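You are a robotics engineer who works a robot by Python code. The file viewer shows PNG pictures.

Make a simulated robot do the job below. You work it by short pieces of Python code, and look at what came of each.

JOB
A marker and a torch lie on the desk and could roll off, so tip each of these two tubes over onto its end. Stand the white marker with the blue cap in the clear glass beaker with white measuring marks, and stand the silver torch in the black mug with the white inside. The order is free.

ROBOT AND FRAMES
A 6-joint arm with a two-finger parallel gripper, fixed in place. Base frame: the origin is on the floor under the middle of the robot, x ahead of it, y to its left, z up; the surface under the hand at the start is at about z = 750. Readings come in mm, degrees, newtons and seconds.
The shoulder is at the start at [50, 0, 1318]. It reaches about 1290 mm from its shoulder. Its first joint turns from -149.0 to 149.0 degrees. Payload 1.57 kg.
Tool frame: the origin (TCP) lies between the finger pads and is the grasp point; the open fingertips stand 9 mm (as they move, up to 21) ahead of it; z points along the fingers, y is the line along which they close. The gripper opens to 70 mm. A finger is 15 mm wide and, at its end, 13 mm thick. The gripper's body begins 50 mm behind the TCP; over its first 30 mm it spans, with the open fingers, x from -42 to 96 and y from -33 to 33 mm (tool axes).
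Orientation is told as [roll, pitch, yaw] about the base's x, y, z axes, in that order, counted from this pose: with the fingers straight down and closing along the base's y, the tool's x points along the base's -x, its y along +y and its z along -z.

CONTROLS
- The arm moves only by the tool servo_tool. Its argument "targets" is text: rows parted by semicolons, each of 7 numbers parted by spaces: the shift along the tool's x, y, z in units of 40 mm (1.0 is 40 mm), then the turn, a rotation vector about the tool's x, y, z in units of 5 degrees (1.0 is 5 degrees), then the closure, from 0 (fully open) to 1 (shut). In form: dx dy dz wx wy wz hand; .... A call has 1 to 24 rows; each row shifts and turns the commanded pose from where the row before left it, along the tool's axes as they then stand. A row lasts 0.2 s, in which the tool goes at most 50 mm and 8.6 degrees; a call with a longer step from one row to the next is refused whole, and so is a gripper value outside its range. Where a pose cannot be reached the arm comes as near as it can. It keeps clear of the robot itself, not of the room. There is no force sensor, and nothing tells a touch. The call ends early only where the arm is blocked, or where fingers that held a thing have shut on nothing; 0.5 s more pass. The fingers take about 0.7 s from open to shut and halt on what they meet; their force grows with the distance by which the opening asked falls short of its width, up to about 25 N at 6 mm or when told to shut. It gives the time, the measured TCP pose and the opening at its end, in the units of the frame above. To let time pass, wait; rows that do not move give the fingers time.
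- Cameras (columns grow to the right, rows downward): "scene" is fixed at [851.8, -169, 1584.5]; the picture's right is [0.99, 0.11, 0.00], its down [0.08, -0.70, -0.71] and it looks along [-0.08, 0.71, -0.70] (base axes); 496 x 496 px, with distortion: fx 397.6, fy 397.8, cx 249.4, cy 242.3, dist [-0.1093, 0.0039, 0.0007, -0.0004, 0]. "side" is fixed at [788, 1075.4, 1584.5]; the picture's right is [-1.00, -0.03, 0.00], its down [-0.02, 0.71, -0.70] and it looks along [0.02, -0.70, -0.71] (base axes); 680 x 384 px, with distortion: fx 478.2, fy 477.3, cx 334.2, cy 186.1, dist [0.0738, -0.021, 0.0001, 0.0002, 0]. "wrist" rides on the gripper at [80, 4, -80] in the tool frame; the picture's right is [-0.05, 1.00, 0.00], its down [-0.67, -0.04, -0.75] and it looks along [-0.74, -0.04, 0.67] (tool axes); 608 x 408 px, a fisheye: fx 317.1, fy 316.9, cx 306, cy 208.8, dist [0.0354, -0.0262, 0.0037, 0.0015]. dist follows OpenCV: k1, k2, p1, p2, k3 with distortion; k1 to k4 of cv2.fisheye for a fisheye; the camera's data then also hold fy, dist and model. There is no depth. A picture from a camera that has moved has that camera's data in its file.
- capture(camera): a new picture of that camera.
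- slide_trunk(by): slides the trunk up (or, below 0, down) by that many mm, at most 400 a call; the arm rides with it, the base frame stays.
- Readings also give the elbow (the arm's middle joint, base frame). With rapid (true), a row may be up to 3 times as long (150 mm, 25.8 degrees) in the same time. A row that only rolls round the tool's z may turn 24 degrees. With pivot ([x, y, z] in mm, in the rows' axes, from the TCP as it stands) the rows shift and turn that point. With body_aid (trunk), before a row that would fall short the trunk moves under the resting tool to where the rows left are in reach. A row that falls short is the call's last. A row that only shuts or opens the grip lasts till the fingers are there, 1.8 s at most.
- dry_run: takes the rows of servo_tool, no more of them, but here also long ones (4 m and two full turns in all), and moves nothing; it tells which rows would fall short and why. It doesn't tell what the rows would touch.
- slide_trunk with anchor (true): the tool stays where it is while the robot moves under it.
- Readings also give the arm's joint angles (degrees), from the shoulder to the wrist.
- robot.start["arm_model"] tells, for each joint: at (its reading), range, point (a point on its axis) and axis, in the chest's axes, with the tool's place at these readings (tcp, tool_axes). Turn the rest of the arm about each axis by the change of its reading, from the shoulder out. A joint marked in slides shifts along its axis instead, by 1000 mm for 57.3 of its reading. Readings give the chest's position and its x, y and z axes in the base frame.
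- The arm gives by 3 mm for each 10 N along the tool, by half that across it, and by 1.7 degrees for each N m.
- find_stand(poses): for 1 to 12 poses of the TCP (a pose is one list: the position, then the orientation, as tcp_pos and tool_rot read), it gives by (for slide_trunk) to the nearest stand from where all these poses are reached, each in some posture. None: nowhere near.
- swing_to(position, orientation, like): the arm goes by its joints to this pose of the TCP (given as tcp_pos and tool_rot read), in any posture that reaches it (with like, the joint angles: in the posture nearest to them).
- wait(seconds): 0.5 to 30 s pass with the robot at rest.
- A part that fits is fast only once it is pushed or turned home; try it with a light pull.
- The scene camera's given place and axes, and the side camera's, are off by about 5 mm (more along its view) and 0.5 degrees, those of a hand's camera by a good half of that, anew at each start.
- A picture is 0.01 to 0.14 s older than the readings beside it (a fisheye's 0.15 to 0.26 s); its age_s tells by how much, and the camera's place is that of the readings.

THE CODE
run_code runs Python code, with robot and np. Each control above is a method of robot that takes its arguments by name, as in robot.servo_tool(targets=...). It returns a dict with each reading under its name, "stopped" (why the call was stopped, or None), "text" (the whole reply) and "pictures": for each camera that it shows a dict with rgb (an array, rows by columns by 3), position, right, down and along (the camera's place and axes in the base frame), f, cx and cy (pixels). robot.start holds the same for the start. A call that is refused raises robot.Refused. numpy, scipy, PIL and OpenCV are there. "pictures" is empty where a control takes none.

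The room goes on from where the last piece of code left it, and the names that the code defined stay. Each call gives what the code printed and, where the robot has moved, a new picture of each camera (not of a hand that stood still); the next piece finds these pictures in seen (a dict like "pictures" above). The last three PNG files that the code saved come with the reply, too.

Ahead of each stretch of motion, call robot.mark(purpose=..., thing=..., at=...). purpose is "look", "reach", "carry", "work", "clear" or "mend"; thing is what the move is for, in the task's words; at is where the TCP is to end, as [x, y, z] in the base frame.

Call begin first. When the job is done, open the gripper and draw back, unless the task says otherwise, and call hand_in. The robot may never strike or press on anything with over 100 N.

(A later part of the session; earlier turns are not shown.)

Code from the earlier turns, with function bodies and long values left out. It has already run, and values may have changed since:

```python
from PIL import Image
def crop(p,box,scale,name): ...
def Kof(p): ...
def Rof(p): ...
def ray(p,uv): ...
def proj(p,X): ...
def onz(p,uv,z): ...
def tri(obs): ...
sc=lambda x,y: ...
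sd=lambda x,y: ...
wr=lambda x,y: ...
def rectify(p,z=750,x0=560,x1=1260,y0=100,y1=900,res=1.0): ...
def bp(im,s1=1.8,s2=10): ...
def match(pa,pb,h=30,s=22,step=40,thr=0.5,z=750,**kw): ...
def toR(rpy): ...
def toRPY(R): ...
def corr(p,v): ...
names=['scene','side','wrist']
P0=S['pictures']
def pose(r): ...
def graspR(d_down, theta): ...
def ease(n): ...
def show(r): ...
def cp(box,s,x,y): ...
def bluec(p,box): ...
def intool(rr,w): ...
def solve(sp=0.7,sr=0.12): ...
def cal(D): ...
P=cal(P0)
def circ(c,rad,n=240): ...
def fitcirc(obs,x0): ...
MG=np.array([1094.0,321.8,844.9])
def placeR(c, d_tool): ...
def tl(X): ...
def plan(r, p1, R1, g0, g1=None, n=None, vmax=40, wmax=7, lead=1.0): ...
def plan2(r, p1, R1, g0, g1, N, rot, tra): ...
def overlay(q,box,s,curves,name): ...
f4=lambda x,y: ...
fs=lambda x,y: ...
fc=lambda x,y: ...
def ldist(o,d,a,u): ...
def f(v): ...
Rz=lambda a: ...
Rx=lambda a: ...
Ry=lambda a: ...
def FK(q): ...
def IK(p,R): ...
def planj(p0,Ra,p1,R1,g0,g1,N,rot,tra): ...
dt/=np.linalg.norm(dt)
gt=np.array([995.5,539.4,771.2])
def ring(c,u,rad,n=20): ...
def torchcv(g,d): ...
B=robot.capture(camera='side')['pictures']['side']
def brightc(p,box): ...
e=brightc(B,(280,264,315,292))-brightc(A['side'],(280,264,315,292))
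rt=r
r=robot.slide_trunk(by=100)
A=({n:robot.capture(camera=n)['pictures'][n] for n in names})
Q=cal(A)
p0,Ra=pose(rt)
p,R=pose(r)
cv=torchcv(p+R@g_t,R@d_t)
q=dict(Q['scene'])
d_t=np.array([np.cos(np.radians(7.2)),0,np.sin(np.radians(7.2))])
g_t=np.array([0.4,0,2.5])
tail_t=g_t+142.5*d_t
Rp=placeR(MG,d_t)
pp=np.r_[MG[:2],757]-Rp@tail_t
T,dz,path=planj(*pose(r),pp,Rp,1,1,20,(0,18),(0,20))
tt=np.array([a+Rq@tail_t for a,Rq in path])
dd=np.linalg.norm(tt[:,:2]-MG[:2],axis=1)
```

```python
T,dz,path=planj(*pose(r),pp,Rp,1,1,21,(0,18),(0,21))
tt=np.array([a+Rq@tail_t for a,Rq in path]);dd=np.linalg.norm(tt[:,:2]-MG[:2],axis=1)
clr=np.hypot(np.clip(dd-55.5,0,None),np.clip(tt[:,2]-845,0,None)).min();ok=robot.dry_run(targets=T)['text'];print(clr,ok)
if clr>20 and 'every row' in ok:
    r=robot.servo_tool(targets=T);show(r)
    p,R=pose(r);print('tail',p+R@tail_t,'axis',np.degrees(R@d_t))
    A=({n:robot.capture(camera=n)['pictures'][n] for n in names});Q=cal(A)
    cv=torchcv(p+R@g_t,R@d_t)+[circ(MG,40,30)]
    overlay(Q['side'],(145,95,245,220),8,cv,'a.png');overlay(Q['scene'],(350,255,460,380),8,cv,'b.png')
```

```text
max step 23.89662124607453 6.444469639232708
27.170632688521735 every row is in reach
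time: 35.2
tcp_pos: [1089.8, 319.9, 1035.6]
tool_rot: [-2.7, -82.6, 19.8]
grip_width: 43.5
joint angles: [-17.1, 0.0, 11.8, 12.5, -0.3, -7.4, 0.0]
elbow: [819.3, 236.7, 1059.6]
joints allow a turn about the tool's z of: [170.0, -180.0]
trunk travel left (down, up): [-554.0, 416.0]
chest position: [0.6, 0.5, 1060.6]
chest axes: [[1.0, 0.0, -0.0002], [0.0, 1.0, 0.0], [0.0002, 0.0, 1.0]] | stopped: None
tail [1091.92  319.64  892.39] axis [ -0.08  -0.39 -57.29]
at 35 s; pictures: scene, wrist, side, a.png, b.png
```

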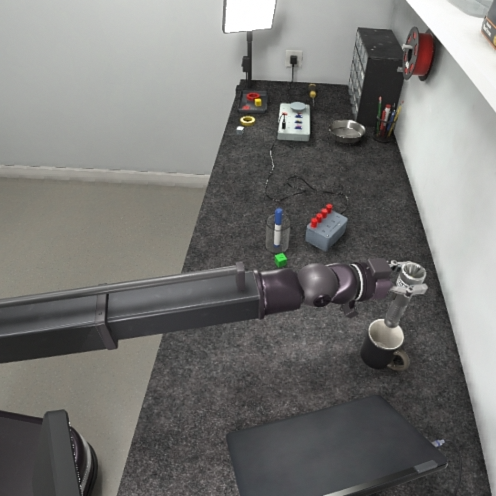

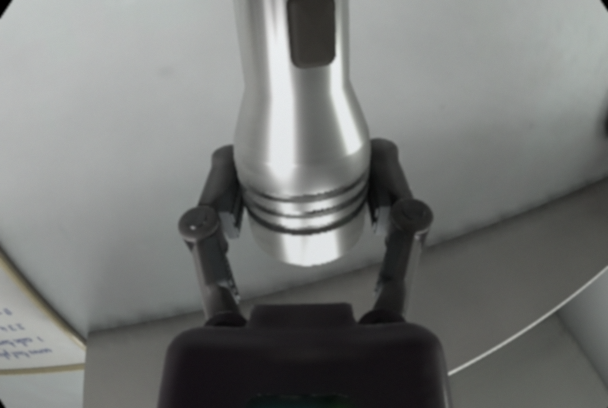

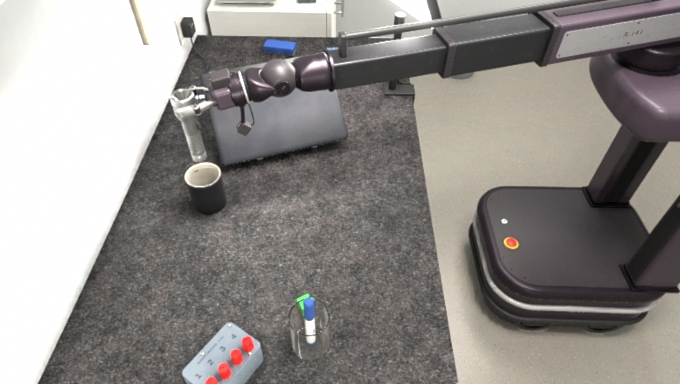

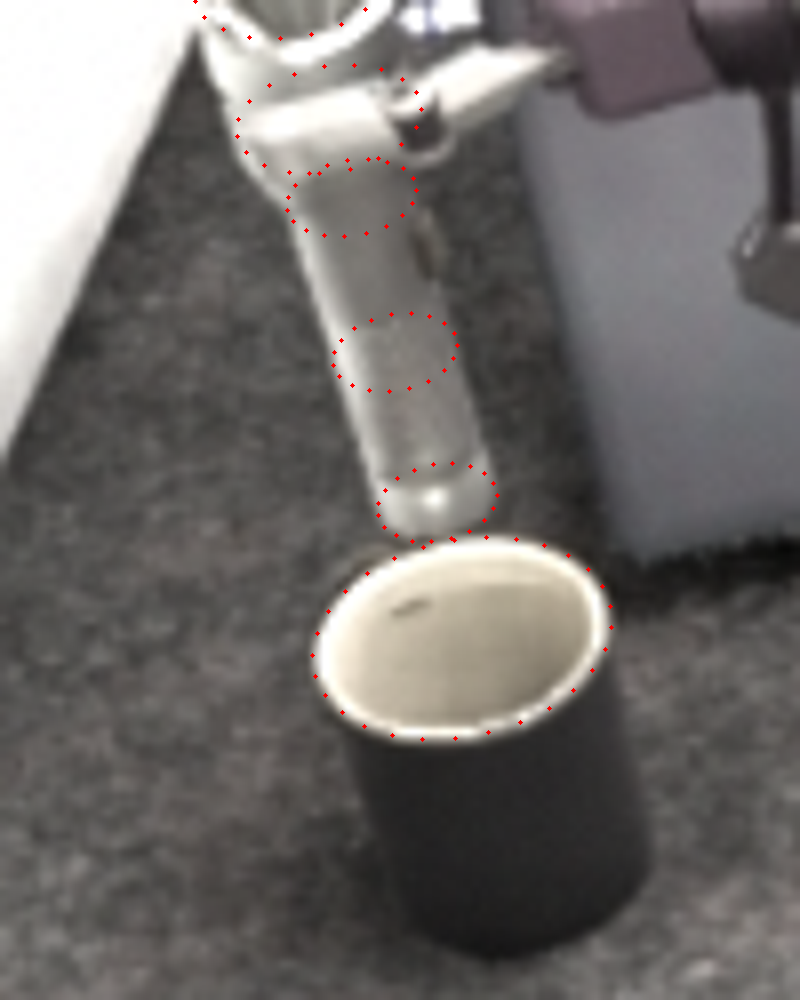

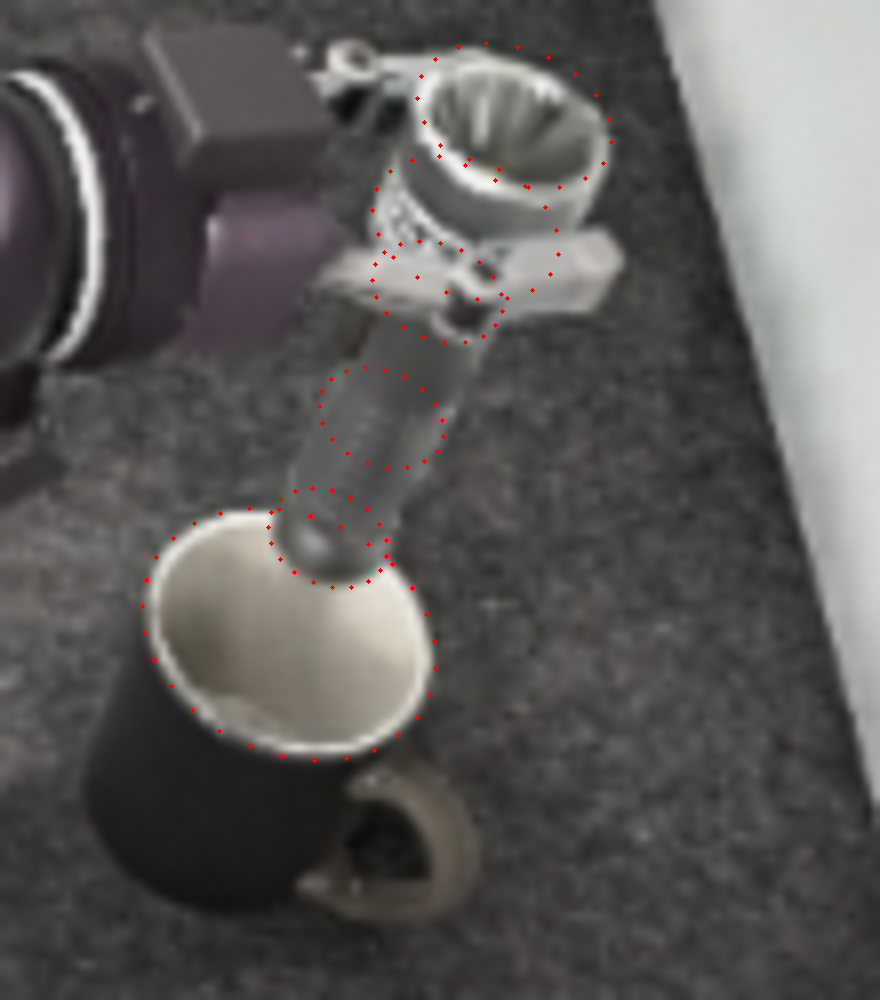

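```python
c1=tri([(P['scene'],(227,434)),(P['side'],(346,136))]);c2=tri([(P['scene'],(378,395)),(P['side'],(223,164))]);print(c1,c2)
if max(c1[0][2],c2[0][2])<800 or max(c1[0][1],c2[0][1])<120:
    r=robot.slide_trunk(by=-135);show(r)
    p,R=pose(r);print('tail',p+R@tail_t,'axis',np.degrees(R@d_t))
```

```text
(array([776.6,  99.5, 776.4]), [array([0.4, 0. ]), array([ 0.3, -0. ])]) (array([1082.2,  211.8,  773.3]), [array([-0.5,  0.1]), array([-0.4, -0.1])])
time: 37.2
tcp_pos: [1090.7, 320.9, 903.1]
tool_rot: [-2.4, -82.9, 19.5]
grip_width: 43.5
joint angles: [-17.2, 0.0, 11.8, 12.5, -0.5, -7.0, 0.2]
elbow: [817.9, 237.8, 922.9]
trunk travel left (down, up): [-419.0, 551.0]
chest position: [-0.6, -0.2, 925.3]
chest axes: [[1.0, 0.0, 0.0003], [0.0, 1.0, 0.0001], [-0.0003, -0.0001, 1.0]] | stopped: None
tail [1093.49  320.99  759.9 ] axis [  0.19  -0.25 -57.29]
at 37 s; pictures: scene, wrist, side
```

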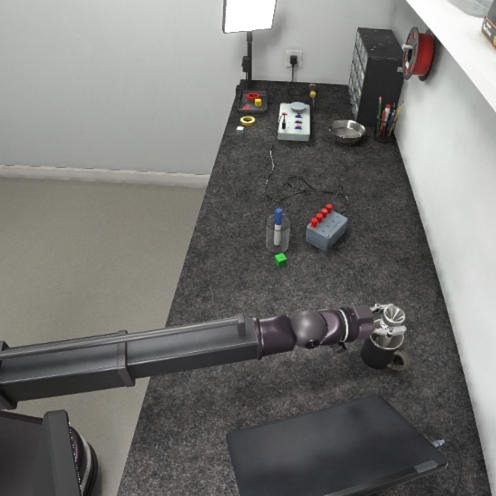

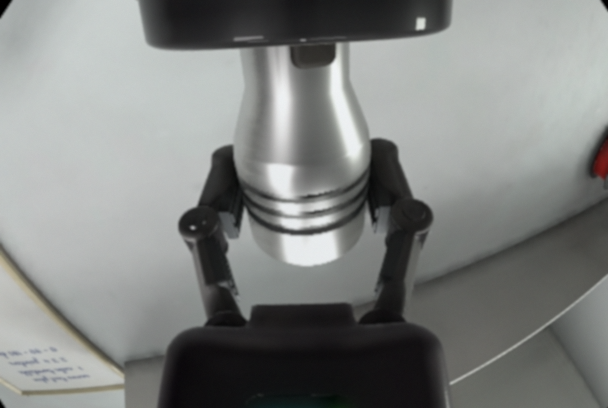

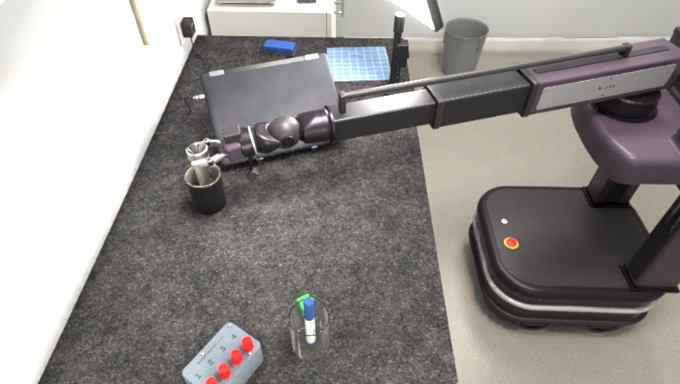

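```python
p,R=pose(r);u=np.r_[MG[:2]-[50,0],0];u/=np.linalg.norm(u)
robot.mark(purpose='clear',thing='silver torch',at=(p-140*u).round(1).tolist())
r=robot.servo_tool(targets='0 0 0 0 0 0 0');show(r)
```

```text
time: 38.0
tcp_pos: [1090.2, 321.4, 901.1]
tool_rot: [-2.3, -82.9, 19.4]
grip_width: 69.8
joint angles: [-17.2, 0.0, 11.8, 12.5, -0.5, -7.1, 0.2]
elbow: [819.0, 238.2, 927.1]
joints allow a turn about the tool's z of: [170.0, -180.0]
trunk travel left (down, up): [-419.0, 551.0]
chest position: [-0.4, -0.1, 925.2]
chest axes: [[1.0, 0.0, 0.0], [0.0, 1.0, 0.0], [0.0, 0.0, 1.0]] | stopped: None
at 38 s; pictures: scene, wrist, side
```

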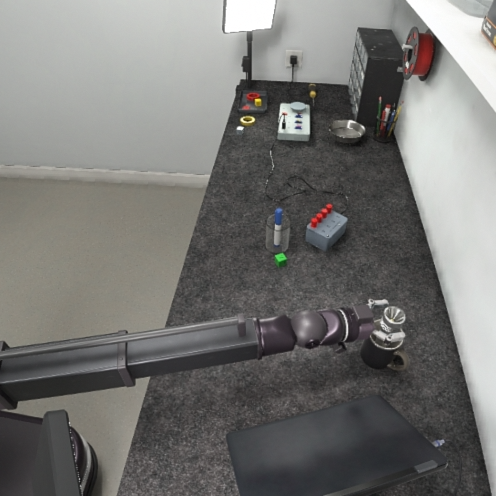

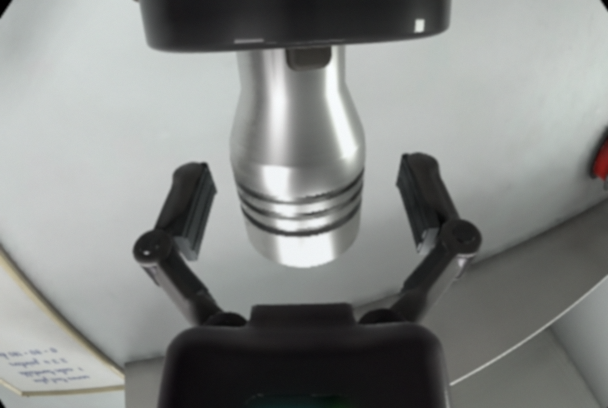

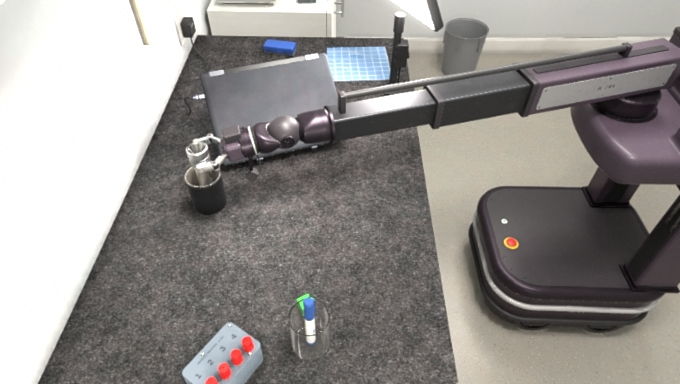

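```python
p,R=pose(r)
T,dz,path=plan(r,p-140*u,R,0,vmax=35)
r=robot.servo_tool(targets=T);show(r)
A=({n:robot.capture(camera=n)['pictures'][n] for n in names})
def pair(n,box,s,name):
    ims=[Image.fromarray(D[n]['rgb'].astype(np.uint8)).crop(box) for D in(P0,A)]
    Image.fromarray(np.hstack([np.array(i.resize((i.width*s,i.height*s),Image.BICUBIC)) for i in ims])).save(name)
pair('scene',(230,180,450,420),4,'a.png');pair('side',(165,120,365,384),4,'b.png')
```

```text
time: 40.1
tcp_pos: [957.6, 279.6, 899.8]
tool_rot: [-2.3, -83.1, 19.4]
grip_width: 69.8
joint angles: [-17.2, 0.0, 7.8, 8.5, -0.6, -6.9, 0.4]
elbow: [684.4, 195.8, 921.8]
joints allow a turn about the tool's z of: [170.0, -180.0]
trunk travel left (down, up): [-419.0, 551.0]
chest position: [0.2, -0.5, 922.7]
chest axes: [[1.0, 0.0, 0.0], [0.0, 1.0, 0.0], [0.0, 0.0, 1.0]] | stopped: None
at 40 s; pictures: scene, wrist, side, a.png, b.png
```

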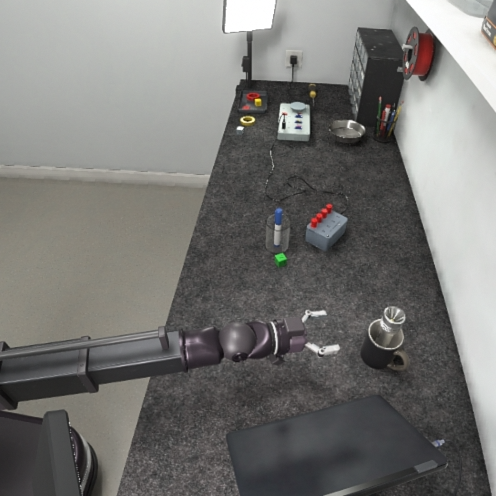

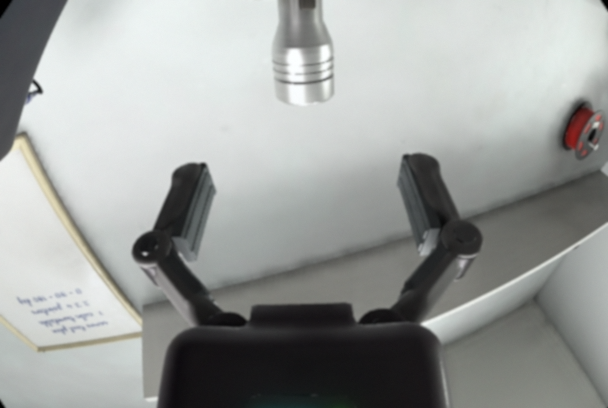

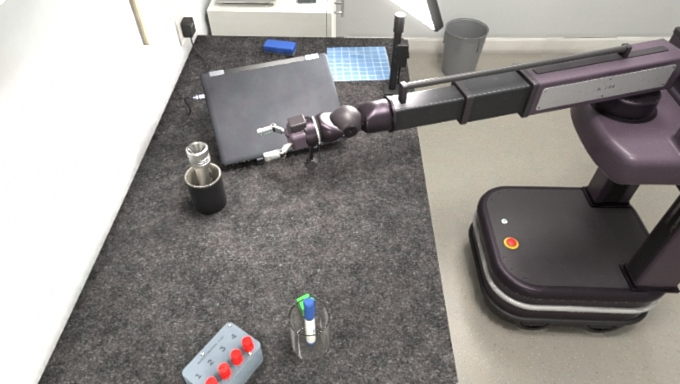

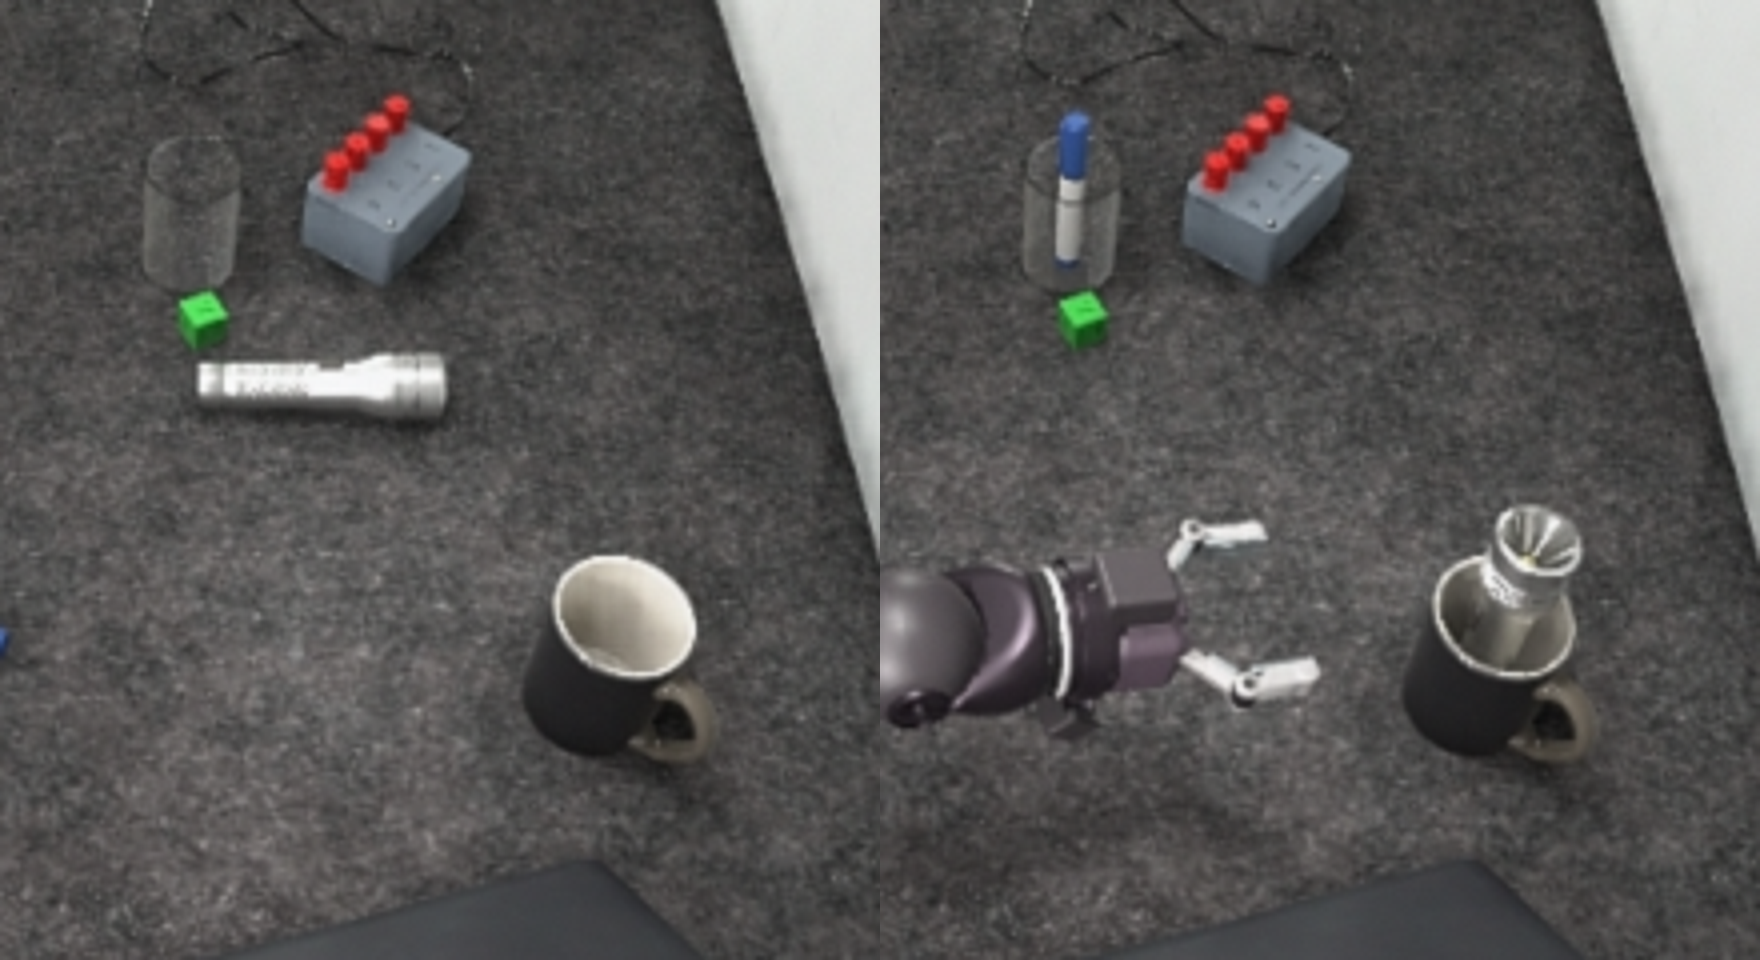

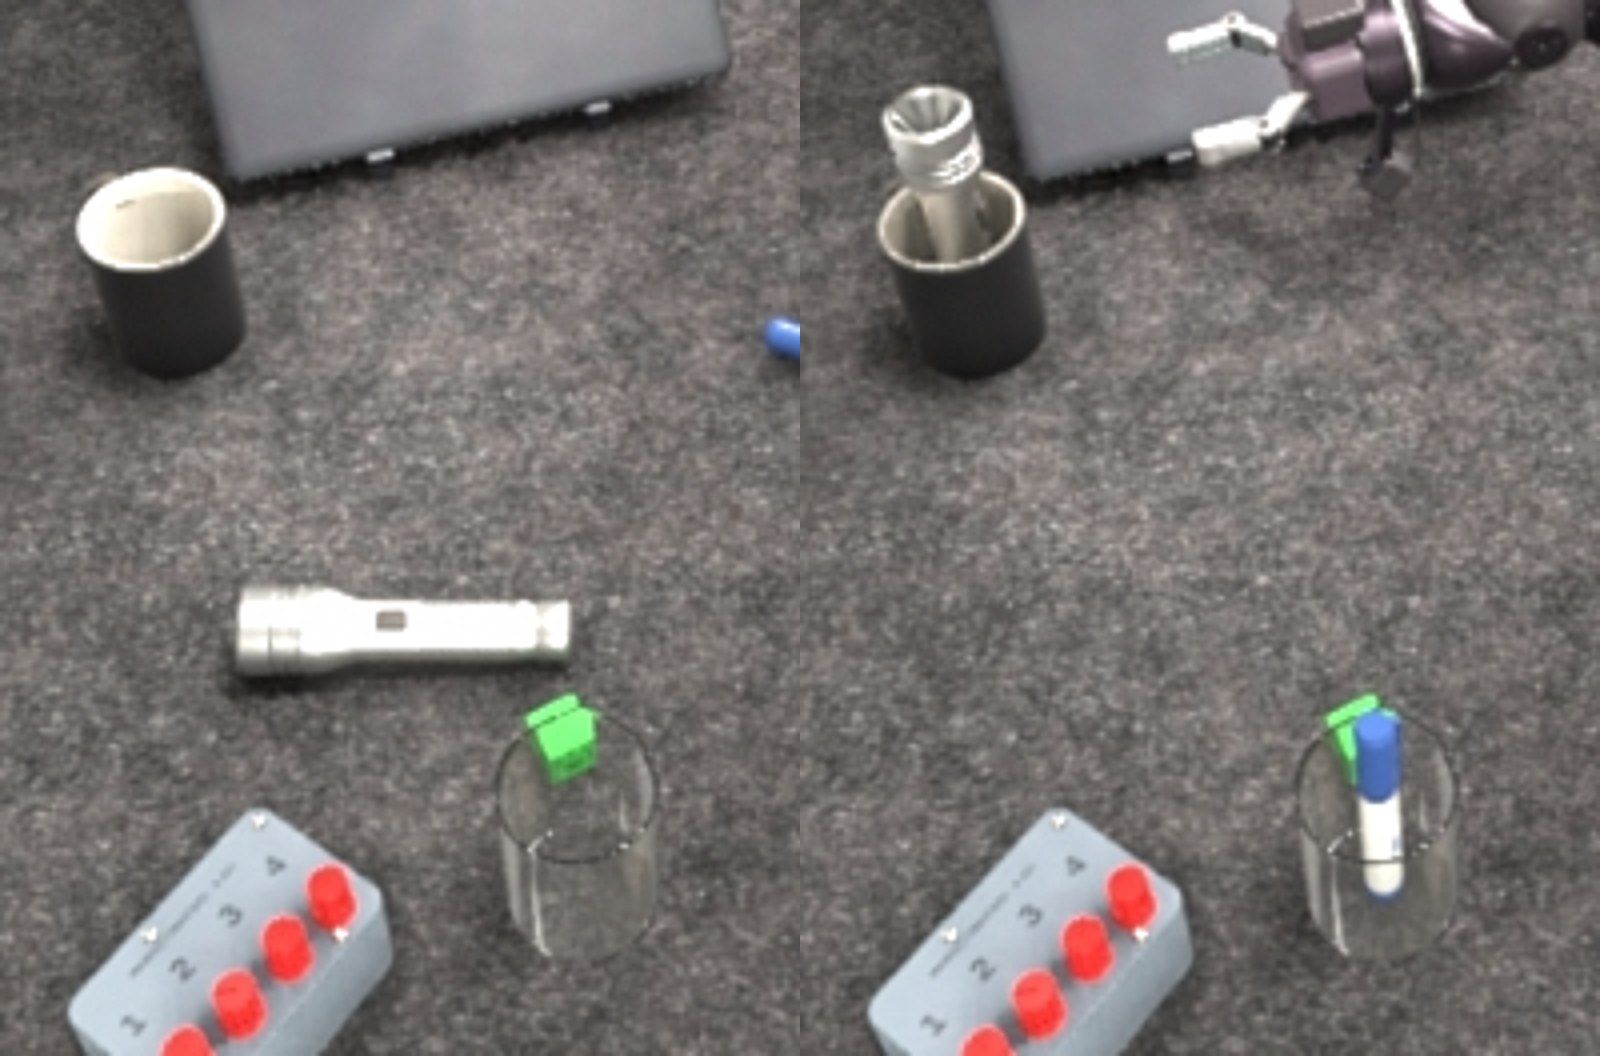

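Request:
hand_in()

```text
Handed in.
```

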